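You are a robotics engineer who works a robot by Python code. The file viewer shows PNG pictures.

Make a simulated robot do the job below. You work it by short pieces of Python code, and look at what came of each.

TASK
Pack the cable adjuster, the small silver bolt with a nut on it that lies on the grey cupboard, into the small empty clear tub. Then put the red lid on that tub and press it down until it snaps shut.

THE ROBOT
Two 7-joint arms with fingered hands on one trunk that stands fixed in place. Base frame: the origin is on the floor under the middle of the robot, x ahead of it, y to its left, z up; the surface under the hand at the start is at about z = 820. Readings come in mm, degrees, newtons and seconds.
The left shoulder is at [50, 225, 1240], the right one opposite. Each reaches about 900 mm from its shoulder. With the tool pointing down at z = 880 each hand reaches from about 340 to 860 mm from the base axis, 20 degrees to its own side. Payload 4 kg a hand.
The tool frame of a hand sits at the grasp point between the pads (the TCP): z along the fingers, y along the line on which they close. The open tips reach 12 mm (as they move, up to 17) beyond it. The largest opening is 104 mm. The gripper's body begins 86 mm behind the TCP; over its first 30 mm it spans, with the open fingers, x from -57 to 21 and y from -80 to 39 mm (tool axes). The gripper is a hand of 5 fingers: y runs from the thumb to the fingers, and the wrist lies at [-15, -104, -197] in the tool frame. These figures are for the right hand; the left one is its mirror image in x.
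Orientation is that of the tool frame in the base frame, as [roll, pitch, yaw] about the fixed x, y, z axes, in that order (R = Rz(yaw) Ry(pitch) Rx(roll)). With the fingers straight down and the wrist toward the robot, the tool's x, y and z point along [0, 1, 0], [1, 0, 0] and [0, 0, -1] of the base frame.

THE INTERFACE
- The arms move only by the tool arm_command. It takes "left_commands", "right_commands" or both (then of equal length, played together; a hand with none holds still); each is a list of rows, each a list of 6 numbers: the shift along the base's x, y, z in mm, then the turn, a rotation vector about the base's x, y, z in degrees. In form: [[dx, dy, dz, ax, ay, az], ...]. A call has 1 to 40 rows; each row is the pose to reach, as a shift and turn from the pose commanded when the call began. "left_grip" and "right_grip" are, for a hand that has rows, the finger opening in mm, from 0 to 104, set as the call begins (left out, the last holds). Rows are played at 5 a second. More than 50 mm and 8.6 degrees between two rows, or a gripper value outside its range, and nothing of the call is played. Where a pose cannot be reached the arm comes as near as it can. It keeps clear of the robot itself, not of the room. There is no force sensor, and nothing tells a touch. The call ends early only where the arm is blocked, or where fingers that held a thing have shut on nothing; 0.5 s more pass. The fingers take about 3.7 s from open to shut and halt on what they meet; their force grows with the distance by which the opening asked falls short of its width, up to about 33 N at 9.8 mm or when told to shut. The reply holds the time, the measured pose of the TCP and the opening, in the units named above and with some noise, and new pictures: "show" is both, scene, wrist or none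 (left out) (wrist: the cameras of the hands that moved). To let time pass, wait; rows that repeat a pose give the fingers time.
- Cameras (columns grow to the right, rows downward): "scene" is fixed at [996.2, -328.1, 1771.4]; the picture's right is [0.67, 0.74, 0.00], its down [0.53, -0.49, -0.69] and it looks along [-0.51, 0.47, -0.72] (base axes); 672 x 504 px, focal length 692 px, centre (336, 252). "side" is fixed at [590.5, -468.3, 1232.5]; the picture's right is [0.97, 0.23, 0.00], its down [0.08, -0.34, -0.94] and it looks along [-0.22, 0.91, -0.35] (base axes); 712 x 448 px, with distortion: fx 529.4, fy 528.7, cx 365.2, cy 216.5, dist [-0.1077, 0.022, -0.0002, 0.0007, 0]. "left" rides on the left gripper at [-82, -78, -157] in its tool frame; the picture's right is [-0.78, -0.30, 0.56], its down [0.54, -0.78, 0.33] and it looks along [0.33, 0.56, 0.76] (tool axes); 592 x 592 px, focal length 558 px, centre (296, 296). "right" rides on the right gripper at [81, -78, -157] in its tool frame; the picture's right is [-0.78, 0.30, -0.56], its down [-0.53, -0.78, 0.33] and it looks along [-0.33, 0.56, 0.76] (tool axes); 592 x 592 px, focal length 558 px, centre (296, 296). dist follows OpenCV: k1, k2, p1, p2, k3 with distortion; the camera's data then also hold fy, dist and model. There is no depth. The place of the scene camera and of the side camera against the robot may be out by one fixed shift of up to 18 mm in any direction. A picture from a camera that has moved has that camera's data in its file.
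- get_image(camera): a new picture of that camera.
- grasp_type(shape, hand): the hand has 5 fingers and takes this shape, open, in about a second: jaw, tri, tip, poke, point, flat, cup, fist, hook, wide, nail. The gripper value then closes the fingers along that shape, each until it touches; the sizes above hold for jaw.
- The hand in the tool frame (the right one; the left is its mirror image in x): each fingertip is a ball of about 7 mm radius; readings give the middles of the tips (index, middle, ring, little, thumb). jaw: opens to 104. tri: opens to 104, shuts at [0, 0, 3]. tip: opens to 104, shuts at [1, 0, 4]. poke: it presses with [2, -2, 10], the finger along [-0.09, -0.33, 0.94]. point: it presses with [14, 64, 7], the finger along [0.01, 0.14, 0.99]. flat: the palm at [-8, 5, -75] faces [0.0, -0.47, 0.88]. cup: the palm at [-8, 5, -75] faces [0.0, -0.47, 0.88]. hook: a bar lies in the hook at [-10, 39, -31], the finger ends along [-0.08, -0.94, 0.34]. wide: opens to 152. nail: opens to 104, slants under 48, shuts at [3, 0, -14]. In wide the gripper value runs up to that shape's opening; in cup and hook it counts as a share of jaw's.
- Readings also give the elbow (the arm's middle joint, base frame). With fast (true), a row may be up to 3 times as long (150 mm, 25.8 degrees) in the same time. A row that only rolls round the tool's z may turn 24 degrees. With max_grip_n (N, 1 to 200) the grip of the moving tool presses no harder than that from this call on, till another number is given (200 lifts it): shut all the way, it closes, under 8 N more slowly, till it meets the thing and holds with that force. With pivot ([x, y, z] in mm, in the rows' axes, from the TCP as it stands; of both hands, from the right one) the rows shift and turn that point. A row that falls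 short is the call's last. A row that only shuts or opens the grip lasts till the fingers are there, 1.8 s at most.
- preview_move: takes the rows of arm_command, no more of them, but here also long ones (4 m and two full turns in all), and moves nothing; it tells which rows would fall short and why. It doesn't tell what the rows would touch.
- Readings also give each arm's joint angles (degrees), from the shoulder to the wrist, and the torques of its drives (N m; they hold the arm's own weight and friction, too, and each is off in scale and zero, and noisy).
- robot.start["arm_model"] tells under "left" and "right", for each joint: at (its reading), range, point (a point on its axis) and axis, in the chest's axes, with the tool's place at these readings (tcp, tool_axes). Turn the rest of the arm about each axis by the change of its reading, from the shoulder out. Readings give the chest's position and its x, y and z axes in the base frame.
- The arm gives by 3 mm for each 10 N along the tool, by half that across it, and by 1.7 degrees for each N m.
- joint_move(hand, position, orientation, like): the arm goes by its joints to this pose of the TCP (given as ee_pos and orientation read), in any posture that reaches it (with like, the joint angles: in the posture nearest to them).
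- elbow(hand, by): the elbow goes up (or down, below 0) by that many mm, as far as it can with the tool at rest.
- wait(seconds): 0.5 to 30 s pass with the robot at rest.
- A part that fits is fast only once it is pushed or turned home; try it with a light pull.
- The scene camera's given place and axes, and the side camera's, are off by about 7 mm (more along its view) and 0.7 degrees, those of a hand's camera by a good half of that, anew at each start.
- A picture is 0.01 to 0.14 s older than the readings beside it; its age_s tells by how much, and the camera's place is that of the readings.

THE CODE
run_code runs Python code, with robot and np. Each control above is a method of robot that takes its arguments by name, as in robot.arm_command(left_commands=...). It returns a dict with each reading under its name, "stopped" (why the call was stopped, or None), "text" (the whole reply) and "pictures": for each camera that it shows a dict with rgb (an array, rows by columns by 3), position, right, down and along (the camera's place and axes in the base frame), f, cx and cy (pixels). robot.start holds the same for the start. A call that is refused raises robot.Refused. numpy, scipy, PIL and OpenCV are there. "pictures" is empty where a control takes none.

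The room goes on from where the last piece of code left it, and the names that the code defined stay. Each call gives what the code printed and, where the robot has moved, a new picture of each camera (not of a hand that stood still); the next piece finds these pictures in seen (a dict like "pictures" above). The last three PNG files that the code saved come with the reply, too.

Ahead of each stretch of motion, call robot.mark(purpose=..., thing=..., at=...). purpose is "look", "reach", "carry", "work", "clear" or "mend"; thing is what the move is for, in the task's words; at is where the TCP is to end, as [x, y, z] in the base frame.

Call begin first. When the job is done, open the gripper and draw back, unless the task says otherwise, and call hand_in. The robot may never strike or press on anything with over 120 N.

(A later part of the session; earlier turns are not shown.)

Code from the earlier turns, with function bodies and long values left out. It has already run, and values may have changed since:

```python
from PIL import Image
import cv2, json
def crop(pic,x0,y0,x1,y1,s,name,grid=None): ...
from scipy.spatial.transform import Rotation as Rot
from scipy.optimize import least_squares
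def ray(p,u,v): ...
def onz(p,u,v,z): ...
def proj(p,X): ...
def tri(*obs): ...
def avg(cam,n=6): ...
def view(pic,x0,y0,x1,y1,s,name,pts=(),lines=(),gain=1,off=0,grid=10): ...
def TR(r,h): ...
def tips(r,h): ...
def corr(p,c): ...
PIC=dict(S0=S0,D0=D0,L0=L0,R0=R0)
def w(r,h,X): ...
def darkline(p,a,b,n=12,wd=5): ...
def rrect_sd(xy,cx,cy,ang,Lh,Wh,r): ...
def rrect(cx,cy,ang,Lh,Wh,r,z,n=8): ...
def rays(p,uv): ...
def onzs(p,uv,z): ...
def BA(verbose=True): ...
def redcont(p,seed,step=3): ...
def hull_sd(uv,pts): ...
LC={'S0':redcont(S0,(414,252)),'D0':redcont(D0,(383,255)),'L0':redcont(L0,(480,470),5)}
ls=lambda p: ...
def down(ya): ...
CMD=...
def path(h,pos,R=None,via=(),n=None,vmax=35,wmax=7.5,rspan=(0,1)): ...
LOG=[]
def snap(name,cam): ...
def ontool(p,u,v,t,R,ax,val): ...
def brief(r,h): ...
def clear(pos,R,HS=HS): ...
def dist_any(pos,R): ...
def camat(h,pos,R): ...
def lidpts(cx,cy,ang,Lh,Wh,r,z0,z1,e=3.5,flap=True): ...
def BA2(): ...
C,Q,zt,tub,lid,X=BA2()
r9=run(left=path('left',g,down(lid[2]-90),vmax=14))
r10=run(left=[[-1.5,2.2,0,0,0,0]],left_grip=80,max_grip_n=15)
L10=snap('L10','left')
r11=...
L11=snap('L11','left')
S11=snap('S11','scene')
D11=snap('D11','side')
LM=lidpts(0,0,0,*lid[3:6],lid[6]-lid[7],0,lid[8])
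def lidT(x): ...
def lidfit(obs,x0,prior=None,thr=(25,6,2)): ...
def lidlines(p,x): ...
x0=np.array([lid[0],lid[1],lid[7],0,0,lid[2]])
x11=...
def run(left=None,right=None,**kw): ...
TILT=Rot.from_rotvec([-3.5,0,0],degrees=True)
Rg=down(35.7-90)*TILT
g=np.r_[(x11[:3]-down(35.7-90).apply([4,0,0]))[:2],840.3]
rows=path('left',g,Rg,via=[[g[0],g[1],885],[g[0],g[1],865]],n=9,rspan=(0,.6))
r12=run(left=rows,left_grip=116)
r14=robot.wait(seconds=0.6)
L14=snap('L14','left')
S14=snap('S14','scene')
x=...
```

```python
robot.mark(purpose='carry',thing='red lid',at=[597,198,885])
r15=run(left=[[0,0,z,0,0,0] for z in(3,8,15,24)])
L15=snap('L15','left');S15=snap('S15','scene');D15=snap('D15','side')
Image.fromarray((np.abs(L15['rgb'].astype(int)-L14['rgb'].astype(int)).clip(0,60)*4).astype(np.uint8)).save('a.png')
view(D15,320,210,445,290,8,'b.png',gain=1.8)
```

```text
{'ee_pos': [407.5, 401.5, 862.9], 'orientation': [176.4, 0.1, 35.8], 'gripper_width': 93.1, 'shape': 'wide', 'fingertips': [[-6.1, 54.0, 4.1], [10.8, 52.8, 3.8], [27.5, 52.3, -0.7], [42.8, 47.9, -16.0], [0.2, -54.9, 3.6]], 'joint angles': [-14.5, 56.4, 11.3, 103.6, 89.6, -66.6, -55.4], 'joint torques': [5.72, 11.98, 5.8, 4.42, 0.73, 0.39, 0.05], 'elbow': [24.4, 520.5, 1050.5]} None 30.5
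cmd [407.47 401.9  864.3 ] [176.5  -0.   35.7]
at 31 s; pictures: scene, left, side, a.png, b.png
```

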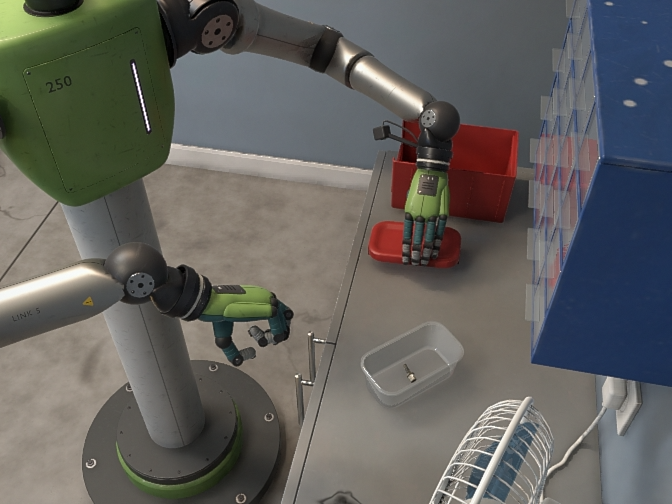

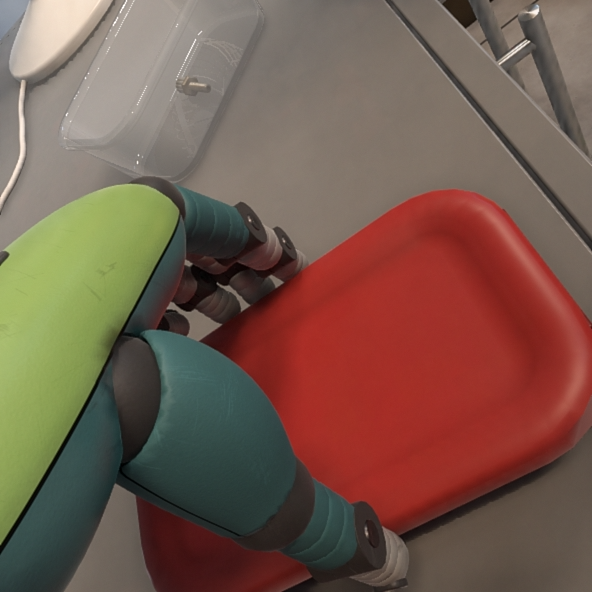

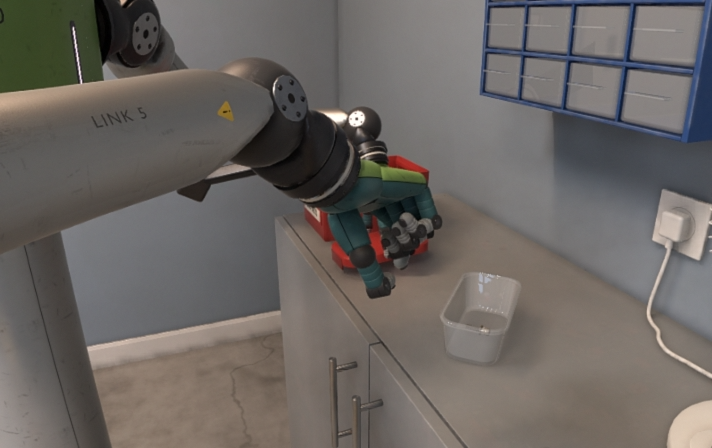

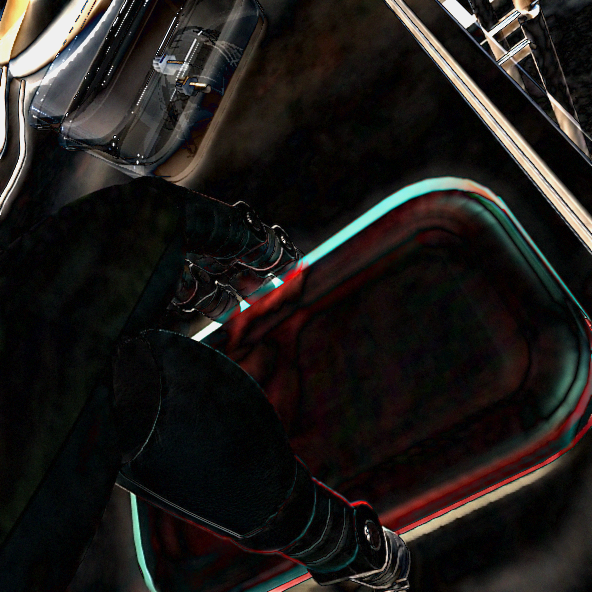

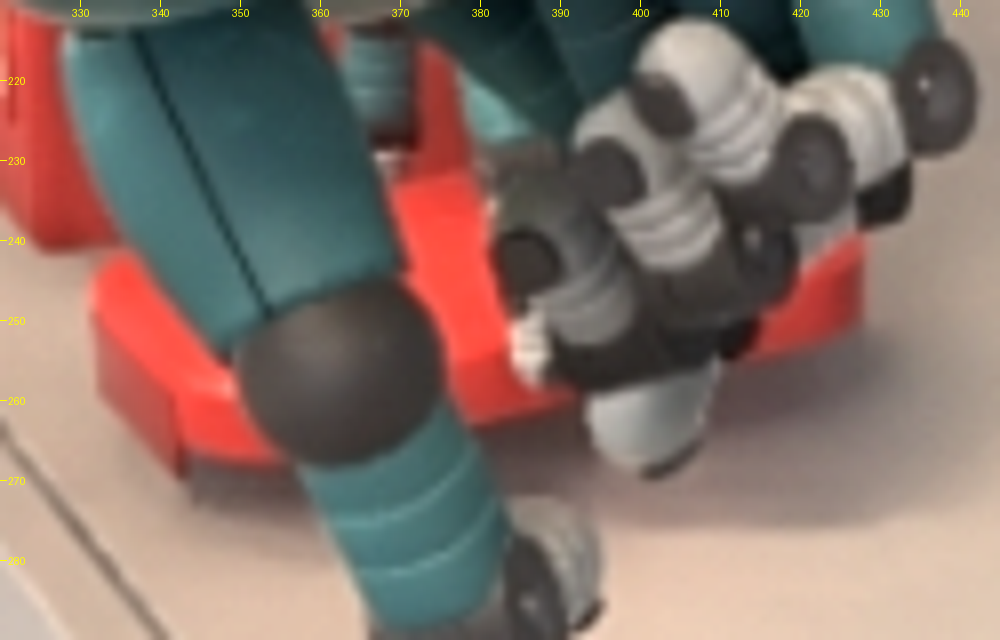

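```python
def QQ(k):Q[k]=corr(PIC[k],C[PIC[k]['cam']]);return Q[k]
def fitnow(Lk,Sk,x0,r,seedS,extra=()):
    x,_=lidfit([(QQ(Lk),redcont(PIC[Lk],(450,400),8))],x0,prior=np.array([20,20,20,3,3,10]))
    x,use=lidfit([(QQ(Lk),redcont(PIC[Lk],(450,400),8)),(QQ(Sk),redcont(PIC[Sk],seedS,2))]+list(extra),x,prior=np.array([20,20,20,10,10,10]),thr=(4,2,1.2))
    t,R=TR(r,'left');print('in tool',R.T@(x[:3]-t));return x,use
x14,_=fitnow('L14','S14',x11,r14,(385,245))
x15,_=fitnow('L15','S15',x11+[0,0,20,0,0,0],r15,(385,243))
r16=robot.wait(seconds=1);brief(r16,'left')
L16=snap('L16','left');S16=snap('S16','scene')
x16,use=fitnow('L16','S16',x15,r16,(385,243))
Image.fromarray((np.abs(L15['rgb'].astype(int)-L16['rgb'].astype(int)).clip(0,60)*4).astype(np.uint8)).save('a.png')
view(S16,358,205,472,285,9,'b.png',use[1][1],lines=lidlines(Q['S16'],x16),gain=1.6)
view(L16,140,190,330,370,5,'c.png',proj(Q['L16'],tips(r16,'left')),gain=2.2)
```

```text
lid [409.54 404.22 844.93  -2.89  -0.22  36.11] n [82] rms 0.37 sd [0.24 0.32 2.74 3.04 0.43 0.28]
lid [409.58 404.6  847.42  -0.31   0.03  35.95] n [78, 45] rms 0.3 sd [0.24 0.12 0.49 0.42 0.4  0.26]
in tool [ 3.23 -0.57 -8.67]
lid [409.66 404.84 865.11  -1.11  -2.96  37.27] n [78] rms 0.39 sd [0.17 0.37 2.54 2.57 0.36 0.26]
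lid [409.64 404.77 864.61  -1.63  -3.03  37.32] n [75, 46] rms 0.28 sd [0.16 0.15 0.45 0.42 0.34 0.25]
in tool [ 3.65 -1.29 -1.8 ]
{'ee_pos': [407.8, 401.6, 862.7], 'orientation': [176.4, 0.1, 35.8], 'gripper_width': 93.7, 'shape': 'wide', 'fingertips': [[-5.6, 53.1, 3.8], [10.8, 52.8, 3.8], [27.8, 53.4, 1.3], [42.8, 47.9, -16.0], [0.2, -54.9, 3.6]], 'joint angles': [-14.5, 56.3, 11.2, 103.5, 89.6, -66.6, -55.4], 'joint torques': [6.05, 12.03, 5.54, 5.06, 0.72, 0.52, 0.06], 'elbow': [20.1, 518.6, 1051.6]} None 31.5
lid [409.9  405.39 863.92  -1.67  -2.52  37.05] n [75] rms 0.37 sd [0.16 0.31 2.32 2.41 0.36 0.25]
lid [409.9  405.45 864.43  -1.15  -2.47  36.97] n [73, 46] rms 0.29 sd [0.15 0.15 0.47 0.43 0.35 0.24]
in tool [ 3.95 -1.78 -1.85]
at 32 s; pictures: scene, side, a.png, b.png, c.png
```

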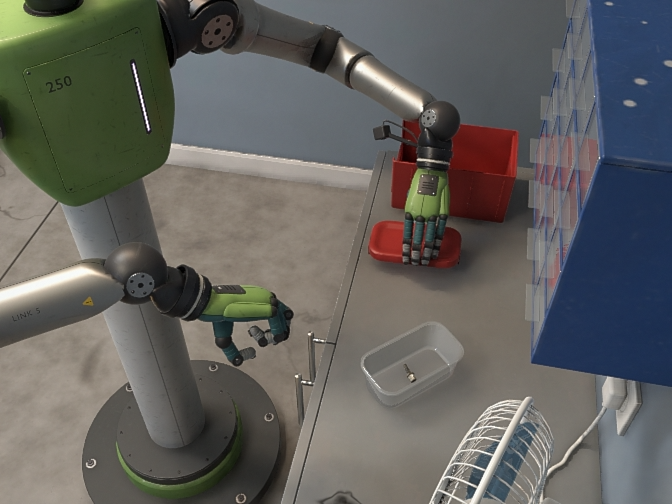

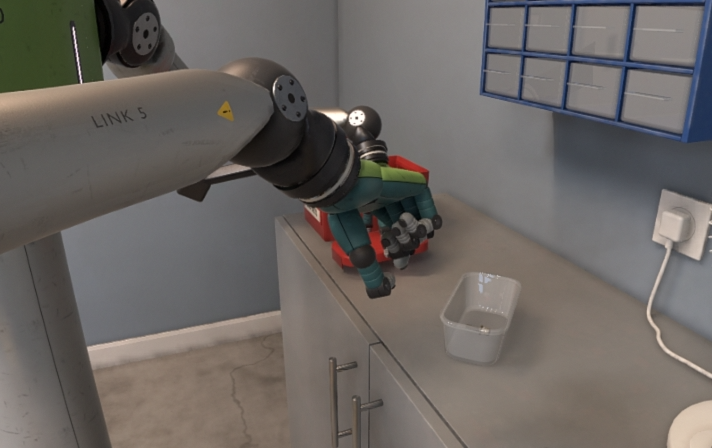

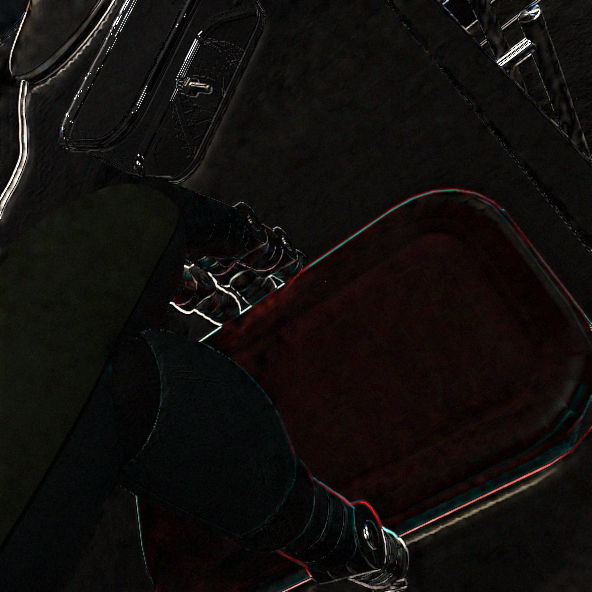

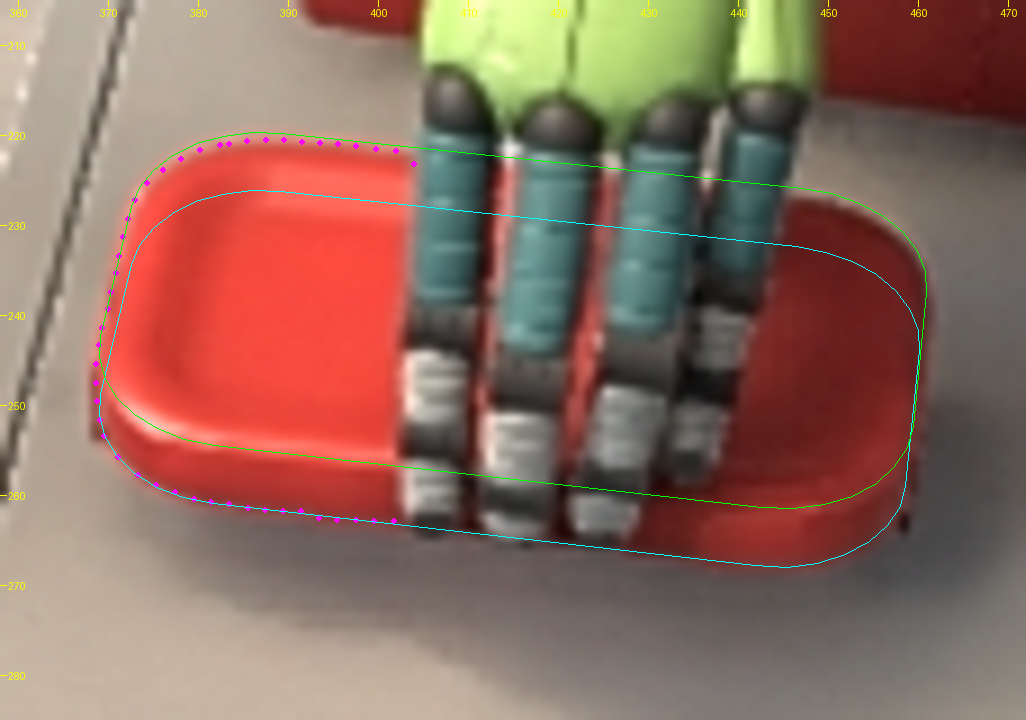

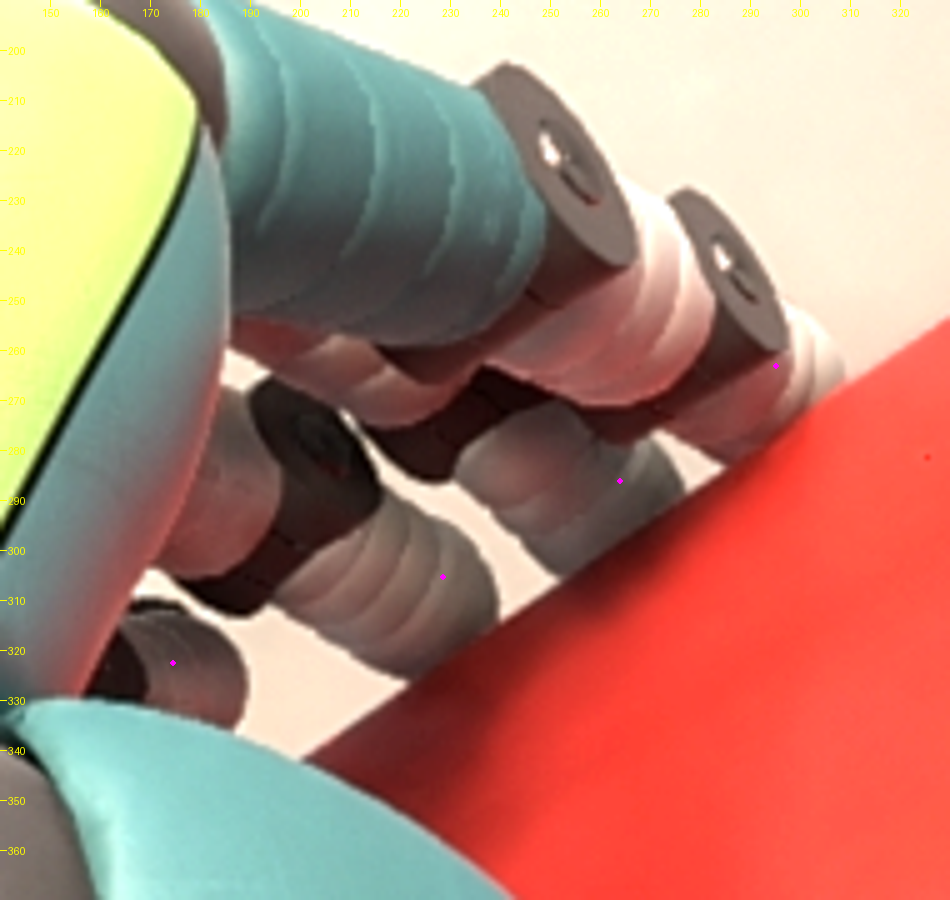

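```python
def inhand(x,r):
    t,R=TR(r,'left');R=Rot.from_matrix(R);return R.inv().apply(x[:3]-t),R.inv()*lidT(x)
def tcp_for(pos,Rl,ih):
    R=Rl*ih[1].inv();return np.array(pos)-R.apply(ih[0]),R
ih=inhand(x16,r16)
pm,Rm=tcp_for([478,335,878],Rot.from_euler('z',66,degrees=True),ih)
P_=Rot.from_euler('z',66,degrees=True).apply(LM)+[478,335,878];print('gap to tub',rrect_sd(P_[:,:2],*tub[:6]).min()-3)
rows=path('left',pm,Rm,n=10)
robot.mark(purpose='carry',thing='red lid',at=[597,198,885])
r17=run(left=rows)
L17=snap('L17','left');S17=snap('S17','scene');D17=snap('D17','side')
def pred(r,ih):
    t,R=TR(r,'left');R=Rot.from_matrix(R);return np.r_[t+R.apply(ih[0]),(R*ih[1]).as_euler('xyz',degrees=True)]
def seedof(p,x,loc=(-60,0,-2)):return tuple(proj(p,lidT(x).apply(loc)+x[:3])[0].astype(int))
xp=pred(r17,ih);print('pred',xp)
x17,use=fitnow('L17','S17',xp,r17,seedof(Q['S16'],xp))
Image.fromarray((np.abs(L17['rgb'].astype(int)-L16['rgb'].astype(int)).clip(0,60)*4).astype(np.uint8)).save('a.png')
```

```text
gap to tub 62.56419312161644
{'ee_pos': [478.7, 331.4, 877.0], 'orientation': [177.3, 2.6, 65.1], 'gripper_width': 93.7, 'shape': 'wide', 'fingertips': [[-5.6, 53.1, 3.8], [10.8, 52.8, 3.8], [27.8, 53.4, 1.3], [42.8, 47.9, -16.0], [0.2, -54.9, 3.6]], 'joint angles': [0.6, 49.0, -3.0, 111.5, 57.5, -63.2, -6.5], 'joint torques': [7.64, 9.87, 5.29, 5.49, 0.25, 0.84, 0.03], 'elbow': [72.7, 486.7, 1009.1]} None 33.9
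cmd [477.98 330.56 876.41] [177.5    2.59  64.88]
pred [478.7  335.84 878.59  -0.2    0.01  66.23]
lid [477.78 335.02 881.1    1.56  -0.11  66.49] n [77] rms 0.32 sd [0.3  0.57 3.63 3.44 0.32 0.24]
lid [477.96 334.66 878.58  -0.9   -0.09  66.43] n [74, 55] rms 0.29 sd [0.15 0.1  0.34 0.37 0.29 0.21]
in tool [ 2.57 -1.96 -1.8 ]
at 34 s; pictures: scene, left, side, a.png
```

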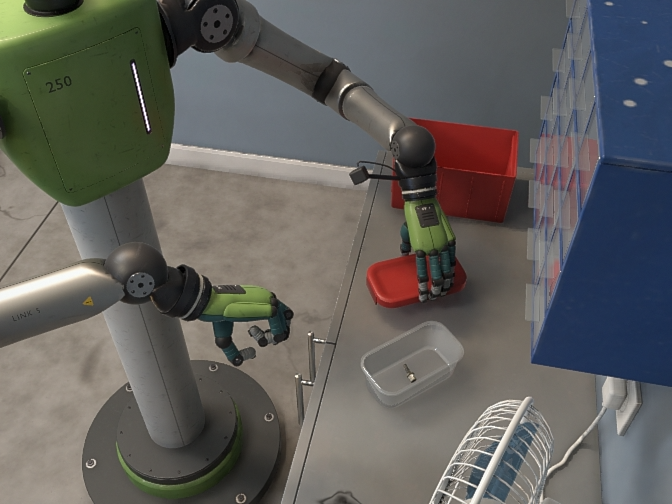

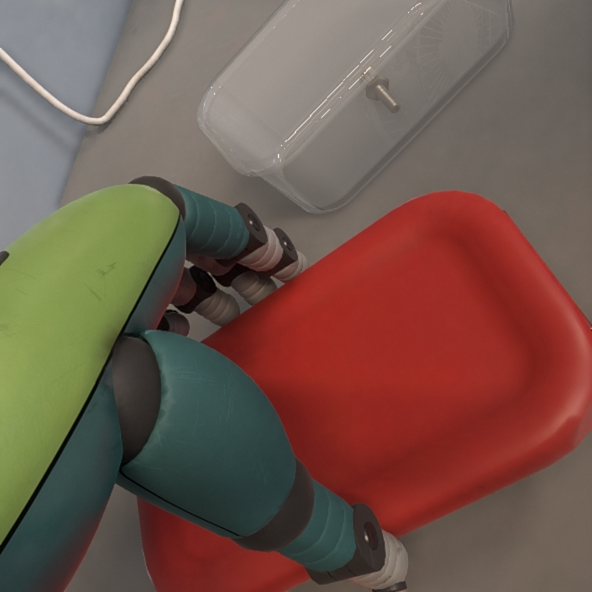

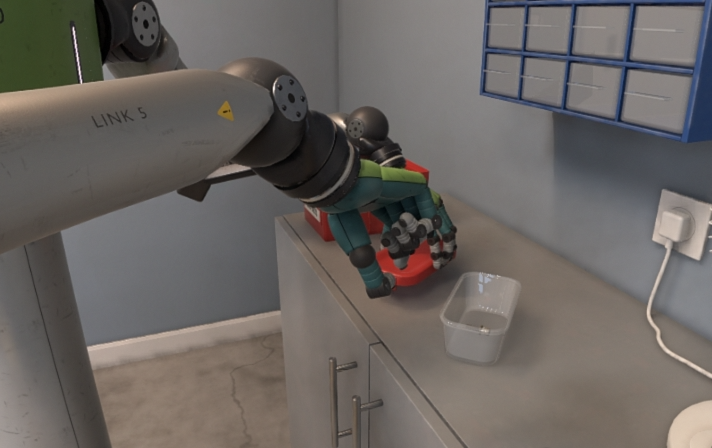

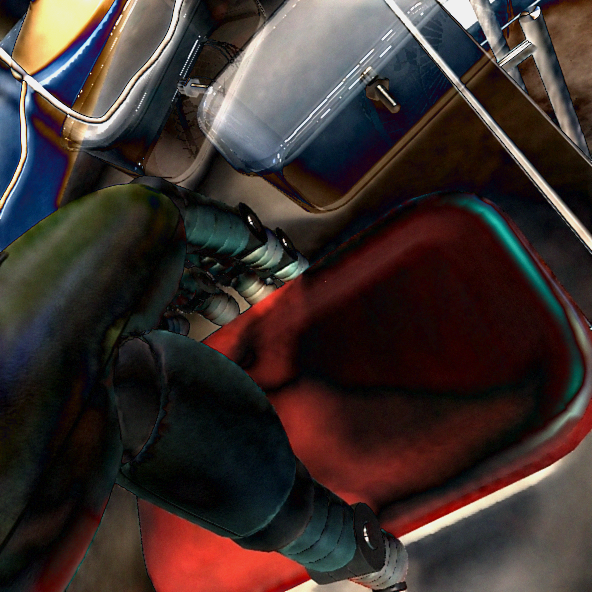

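```python
ih=inhand(x17,r17);ih=((ih[0]+inhand(x16,r16)[0])/2,ih[1])
ph,Rh=tcp_for([tub[0],tub[1],916],Rot.from_euler('z',tub[2],degrees=True),ih)
p0,Rc=CMD['left']
rows=path('left',ph,Rh,via=[[492,314,915],[520,283,932],[580,216,922]],n=15,rspan=(0,.85))
for q in rows:
    RR=Rot.from_rotvec(q[3:],degrees=True)*Rc;c=p0+q[:3]+RR.apply(ih[0]);P_=(RR*ih[1]).apply(LM)+c
    print(np.round(c),round(rrect_sd(rrect(*tub)[:,:2],c[0],c[1],(RR*ih[1]).as_euler('xyz',degrees=True)[2],*lid[3:6]).min()-3),round(c[2]-28.5-882))
pv=robot.preview_move(left_commands=rows)['text'];print(pv)
if 'every row' in pv:
    robot.mark(purpose='carry',thing='red lid',at=(ph-[0,0,24]).round(1).tolist())
    r18=run(left=rows)
```

```text
[480. 332. 883.] 54 -27
[483. 328. 891.] 50 -20
[487. 323. 900.] 43 -11
[493. 316. 910.] 34 -1
[502. 306. 918.] 23 8
[513. 294. 924.] 8 14
[525. 281. 927.] -7 16
[537. 267. 927.] -22 17
[549. 254. 927.] -37 16
[560. 241. 925.] -50 15
[571. 229. 924.] -43 13
[580. 219. 922.] -32 11
[588. 211. 920.] -23 9
[594. 205. 918.] -15 7
[598. 201. 916.] -9 5
every row is in reach
left fingertips at the last pose, as now bent (base frame): [[651.0, 182.0, 912.0], [654.0, 199.0, 911.0], [657.0, 215.0, 913.0], [654.0, 232.0, 928.0], [546.0, 208.0, 909.0]]
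{'ee_pos': [600.4, 196.5, 913.7], 'orientation': [178.1, 2.7, 79.3], 'gripper_width': 93.6, 'shape': 'wide', 'fingertips': [[-5.6, 53.1, 3.8], [10.8, 52.8, 3.8], [27.1, 52.9, 0.6], [42.8, 47.9, -16.0], [0.2, -54.9, 3.6]], 'joint angles': [30.3, 27.7, -24.4, 100.7, 29.6, -77.8, 18.6], 'joint torques': [14.62, 3.19, 4.02, 6.68, -0.17, 0.9, -0.01], 'elbow': [225.4, 380.3, 980.0]} None 37.3
cmd [599.4  197.31 914.39] [178.2    2.71  79.45]
at 37 s; pictures: scene, left, side
```

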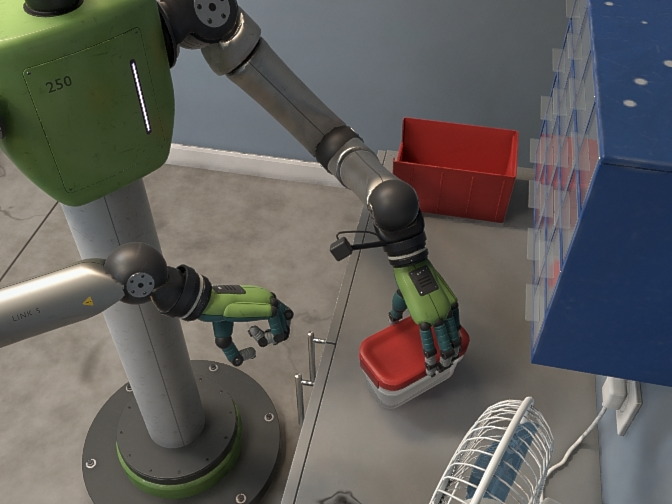

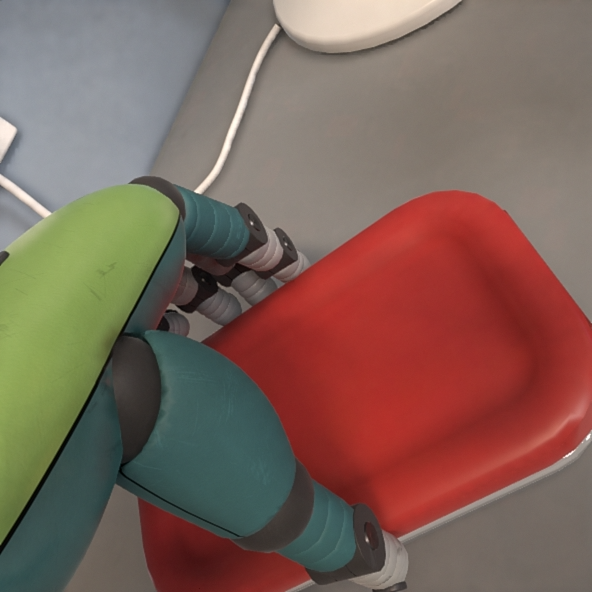

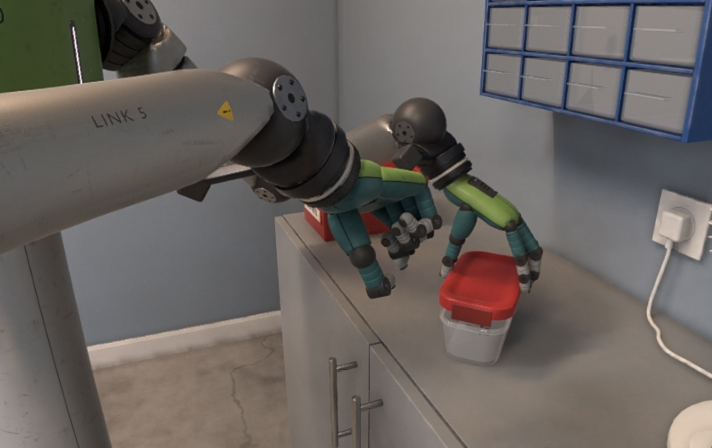

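```python
LM=np.r_[lidpts(0,0,0,*lid[3:6],lid[6]-lid[7],0,lid[8],False),rrect(0,0,0,lid[3]+1,25,.1,-26,2)]
def snapall(n):
    for c,k in(('left','L'),('right','R'),('scene','S'),('side','D')):snap(k+n,c);QQ(k+n)
snapall('18')
print(PIC['R18']['position'],PIC['R8']['position'])
q=dict(Q['R8']);q['rgb']=PIC['R18']['rgb'];Q['R18']=q
print('right cam shift',cv2.phaseCorrelate(PIC['R8']['rgb'][440:592,60:235].mean(2),PIC['R18']['rgb'][440:592,60:235].mean(2)))
xp=pred(r18,ih);print('pred',xp,'tub',tub)
obs=[(Q['L18'],redcont(Q['L18'],(450,400),12))]+[(Q[k],redcont(Q[k],seedof(Q[k],xp),s)) for k,s in(('S18',3),('D18',3),('R18',5))]
x18,use=lidfit(obs,xp,prior=np.array([20,20,20,10,10,10]),thr=(5,3,2))
_=lidfit(obs[1:],xp,prior=np.array([20,20,20,10,10,10]),thr=(5,3,1.5))
view(Q['R18'],115,40,340,290,4.5,'a.png',use[3][1],lines=lidlines(Q['R18'],x18)+[proj(Q['R18'],rrect(*tub))],gain=1.7,off=10)
view(Q['D18'],425,240,545,375,8,'b.png',use[2][1],lines=lidlines(Q['D18'],x18)+[proj(Q['D18'],rrect(*tub))],gain=1.7,off=10)
view(Q['L18'],380,380,592,592,5,'c.png',use[0][1],lines=lidlines(Q['L18'],x18)+[proj(Q['L18'],rrect(*tub))],gain=1.7,off=10)
```

```text
[ 369.   -84.2 1107.5] [ 369.1  -84.5 1107.7]
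right cam shift ((0.28074008903168135, -0.22355797585849757), 0.9771384074120536)
pred [599.12 200.14 915.31  -0.1   -0.    80.59] tub [598.11 200.94  80.74  78.82  41.92  23.23 879.16]
lid [599.46 199.41 917.35   2.02   0.86  80.41] n [50, 44, 65, 66] rms 0.56 sd [0.16 0.16 0.18 0.22 0.16 0.2 ]
lid [599.29 200.27 917.16   1.2    1.01  80.75] n [43, 64, 67] rms 0.46 sd [0.29 0.34 0.22 0.3  0.15 0.38]
at 37 s; pictures: a.png, b.png, c.png
```

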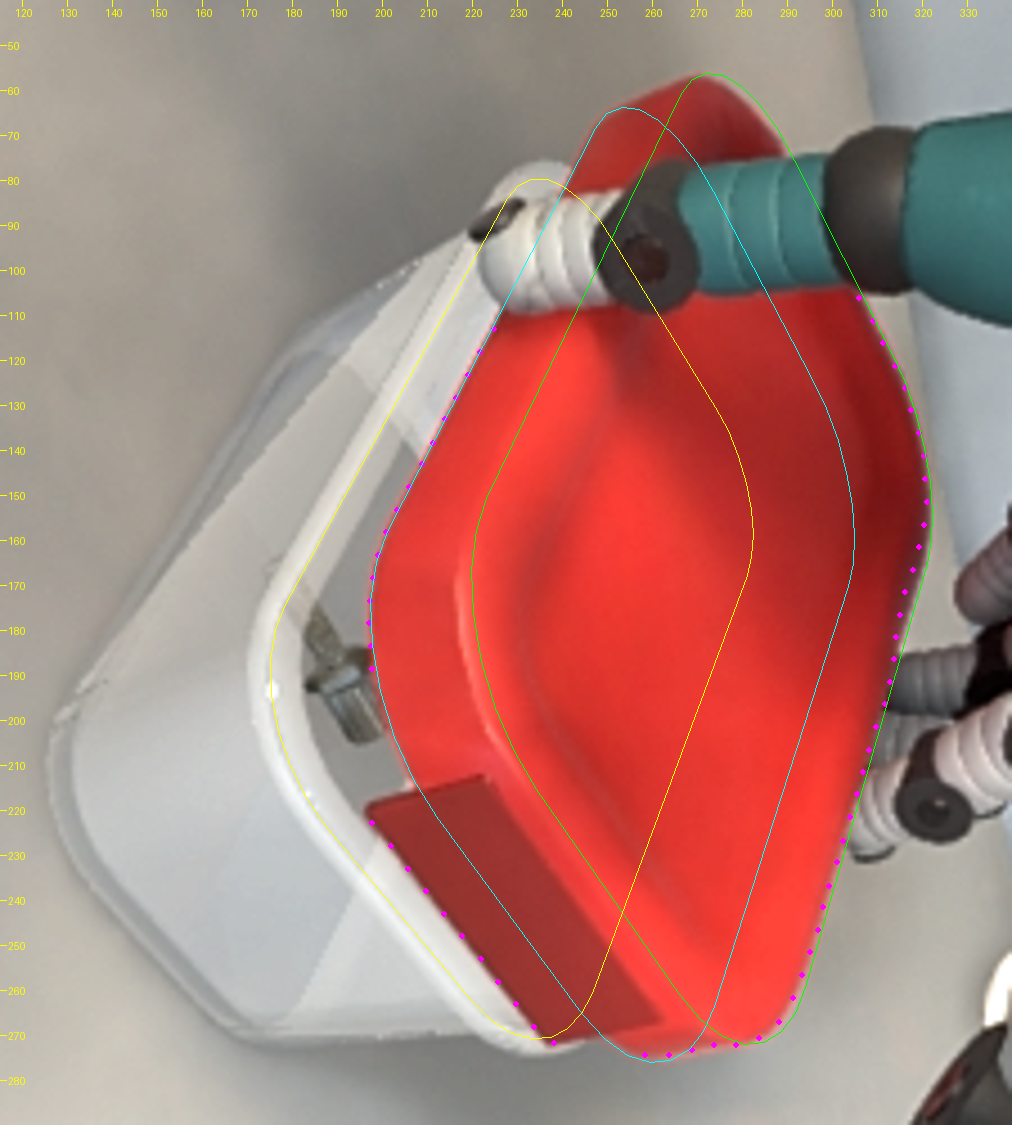

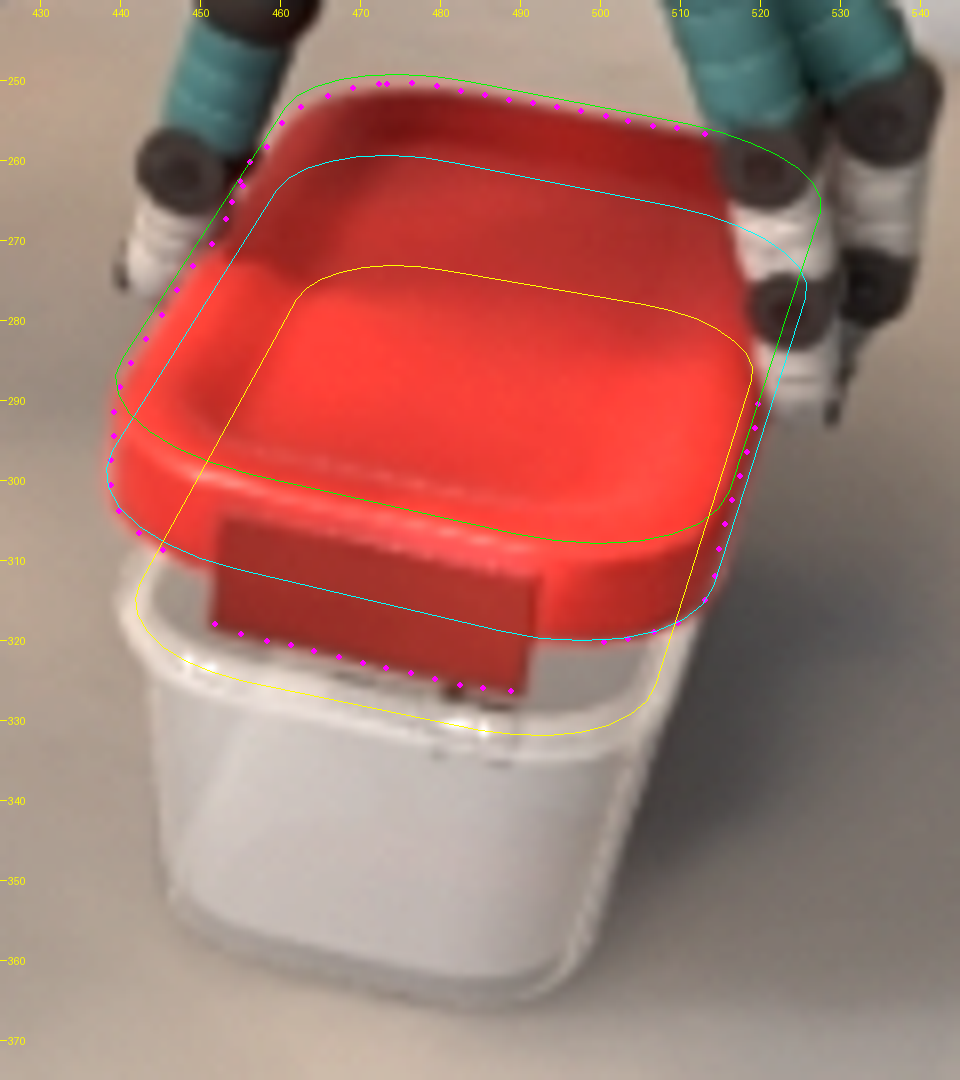

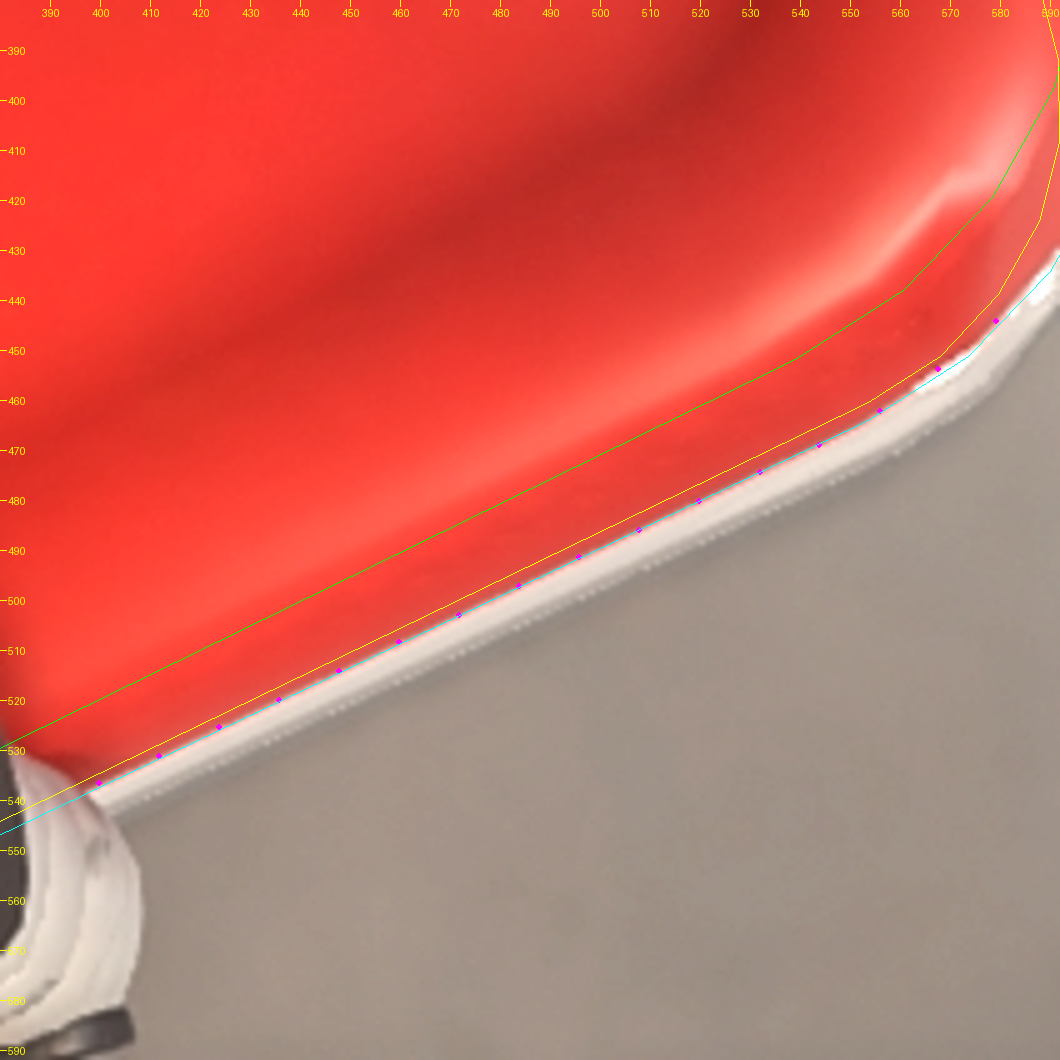

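```python
def LMof(s):return np.r_[lidpts(0,0,0,s[0],s[1],s[2],-s[3],0,s[4],False),rrect(0,0,0,s[0]+s[6],s[7],.1,-s[5],2),rrect(0,0,0,s[0]+s[6],s[7],.1,-5,2)]
g0=[(Q[a],uv) for a,uv in LC.items()]
xx,u9=lidfit([(Q['L9'],redcont(Q['L9'],(450,400),10))],x0,prior=np.array([20,20,20,1,1,10]));g0+=u9
def f(v):
    M=LMof(v[:8]);a=np.r_[v[8:11],0,0,v[11]];b=v[12:18]
    return np.concatenate([hull_sd(uv,proj(p,lidT(a).apply(M)+a[:3]))*(.5 if p['cam']=='left' else 1) for p,uv in g0]+[hull_sd(uv,proj(p,lidT(b).apply(M)+b[:3]))*(.5 if p['cam']=='left' else 1) for p,uv in use]+[[(v[7]-25)/2]])
s=least_squares(f,np.r_[lid[3:6],16.8,3.2,25,1,25,x0[:3],x0[5],x18],loss='cauchy',f_scale=.4)
print(s.x[:8],s.x[8:12],s.x[12:],np.abs(s.fun).mean())
SH=s.x[:8];xb=s.x[12:]
print('flap corners',tri((Q['R18'],115+366/4.5,40+805/4.5),(Q['D18'],425+209/8,240+627/8)),tri((Q['R18'],115+548/4.5,40+1047/4.5),(Q['D18'],425+525/8,240+696/8)))
print('flap top corners',tri((Q['R18'],115+486/4.5,40+774/4.5),(Q['D18'],425+218/8,240+517/8)),tri((Q['R18'],115+664/4.5,40+1021/4.5),(Q['D18'],425+541/8,240+577/8)))
u=np.array([np.cos(np.radians(tub[2])),np.sin(np.radians(tub[2]))]);print('wanted flap mid',tub[:2]-u*(SH[0]+SH[6]))
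view(Q['S18'],345,300,480,415,8,'a.png',use[1][1],lines=lidlines(Q['S18'],xb)+[proj(Q['S18'],rrect(*tub))],gain=1.7,off=10)
view(QQ('L17'),190,0,520,220,3.5,'b.png',lines=[proj(Q['L17'],rrect(*tub))],gain=2.5,off=70)
```

```text
lid [418.85 394.41 848.3   -0.27  -0.68  36.26] n [61] rms 0.31 sd [0.14 0.13 1.05 1.17 0.4  0.23]
[83.88 48.   29.27 17.02  2.74 26.68 -0.13 23.48] [418.49 394.89 848.62  36.39] [599.1  199.52 917.38   1.27   1.01  80.43] 0.3333712560537565
flap corners (array([561.3, 122.2, 891.4]), [0.7, 0.7]) (array([609.8, 112.8, 890.9]), [0.3, 0.3])
flap top corners (array([561.6, 121.5, 911.9]), [1.2, 1.2]) (array([610.3, 113.1, 911.7]), [0.4, 0.4])
wanted flap mid [584.63 118.28]
at 37 s; pictures: a.png, b.png
```

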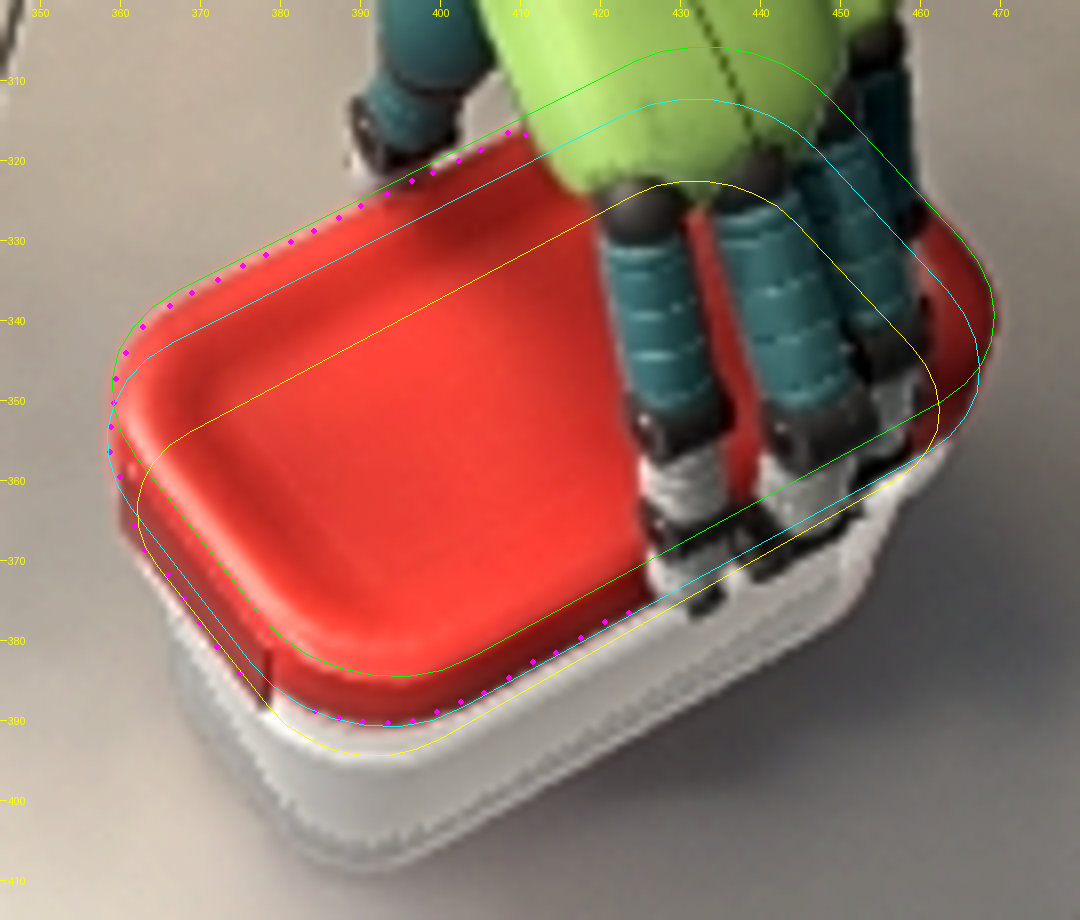

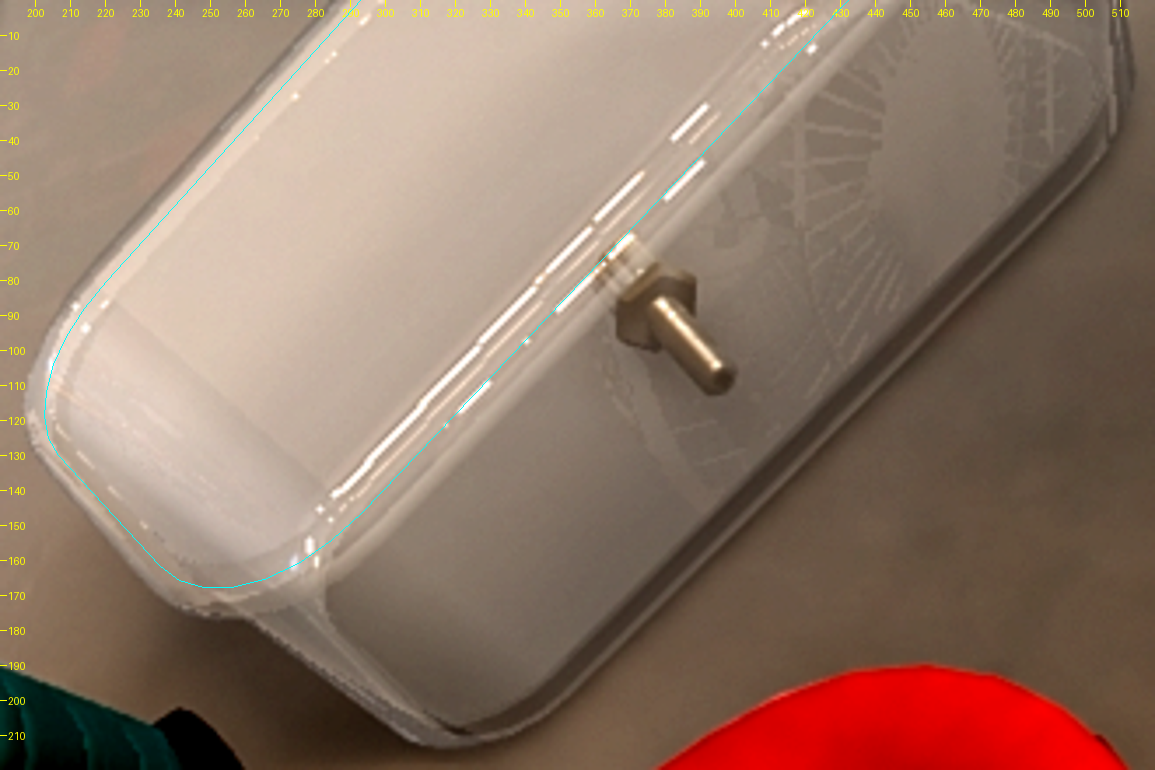

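```python
LM=LMof(SH)
xe=np.r_[599.1,199.7,917.3,0.9,0.75,80.4]
t,R=TR(r18,'left');ih=inhand(xe,r18)
pw,Rw=tcp_for([tub[0],tub[1],892],Rot.from_euler('z',tub[2],degrees=True),ih)
d=pw-t;rv=(Rw*Rot.from_matrix(R).inv()).as_rotvec(degrees=True);print(d,rv)
rows=[[d[0]*a,d[1]*a,d[2]*b,*(rv*a)] for a,b in((.6,.1),(1,.25),(1,.42),(1,.58),(1,.73),(1,.87),(1,1))]
robot.mark(purpose='carry',thing='red lid',at=pw.round(1).tolist())
r19=run(left=np.round(rows,3).tolist())
def measure(n,r,xp=None,useleft=True):
    snapall(n);q=dict(Q['R8']);q['rgb']=PIC['R'+n]['rgb'];Q['R'+n]=q
    if xp is None:xp=pred(r,ih)
    print('pred',xp)
    obs=[(Q[k+n],redcont(Q[k+n],seedof(Q[k+n],xp,(-72,0,-1)),s)) for k,s in(('S',3),('D',3),('R',4))]
    if useleft:obs.append((Q['L'+n],redcont(Q['L'+n],(450,400),24)))
    x,use=lidfit(obs,xp,prior=np.array([20,20,20,10,10,10]),thr=(8,3,1.5))
    view(Q['R'+n],115,40,340,290,4.5,'a.png',use[2][1],lines=[proj(Q['R'+n],rrect(*tub))],gain=1.7,off=10)
    view(Q['D'+n],425,240,545,375,8,'b.png',use[1][1],lines=[proj(Q['D'+n],rrect(*tub))],gain=1.7,off=10)
    return x
x19=measure('19',r19)
```

```text
[ -0.91   1.29 -25.31] [ 0.59 -1.01  0.34]
{'ee_pos': [599.3, 199.3, 888.3], 'orientation': [177.2, 2.1, 79.8], 'gripper_width': 93.6, 'shape': 'wide', 'fingertips': [[-5.6, 53.1, 3.8], [10.8, 52.8, 3.8], [27.5, 52.7, 0.8], [42.8, 47.9, -16.0], [-0.4, -55.8, 3.1]], 'joint angles': [27.6, 27.6, -24.8, 99.7, 27.2, -73.6, 18.7], 'joint torques': [13.66, 2.72, 3.96, 7.0, -0.25, 0.88, 0.04], 'elbow': [210.1, 377.8, 971.1]} None 39.0
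cmd [598.49 198.6  889.08] [177.31   1.94  79.76]
pred [597.91 202.46 891.9   -0.01   0.17  80.93]
lid [599.08 202.78 891.55   0.04   0.93  81.57] n [44, 64, 81, 8] rms 0.47 sd [0.26 0.19 0.19 0.33 0.16 0.32]
at 39 s; pictures: scene, left, side, a.png, b.png
```

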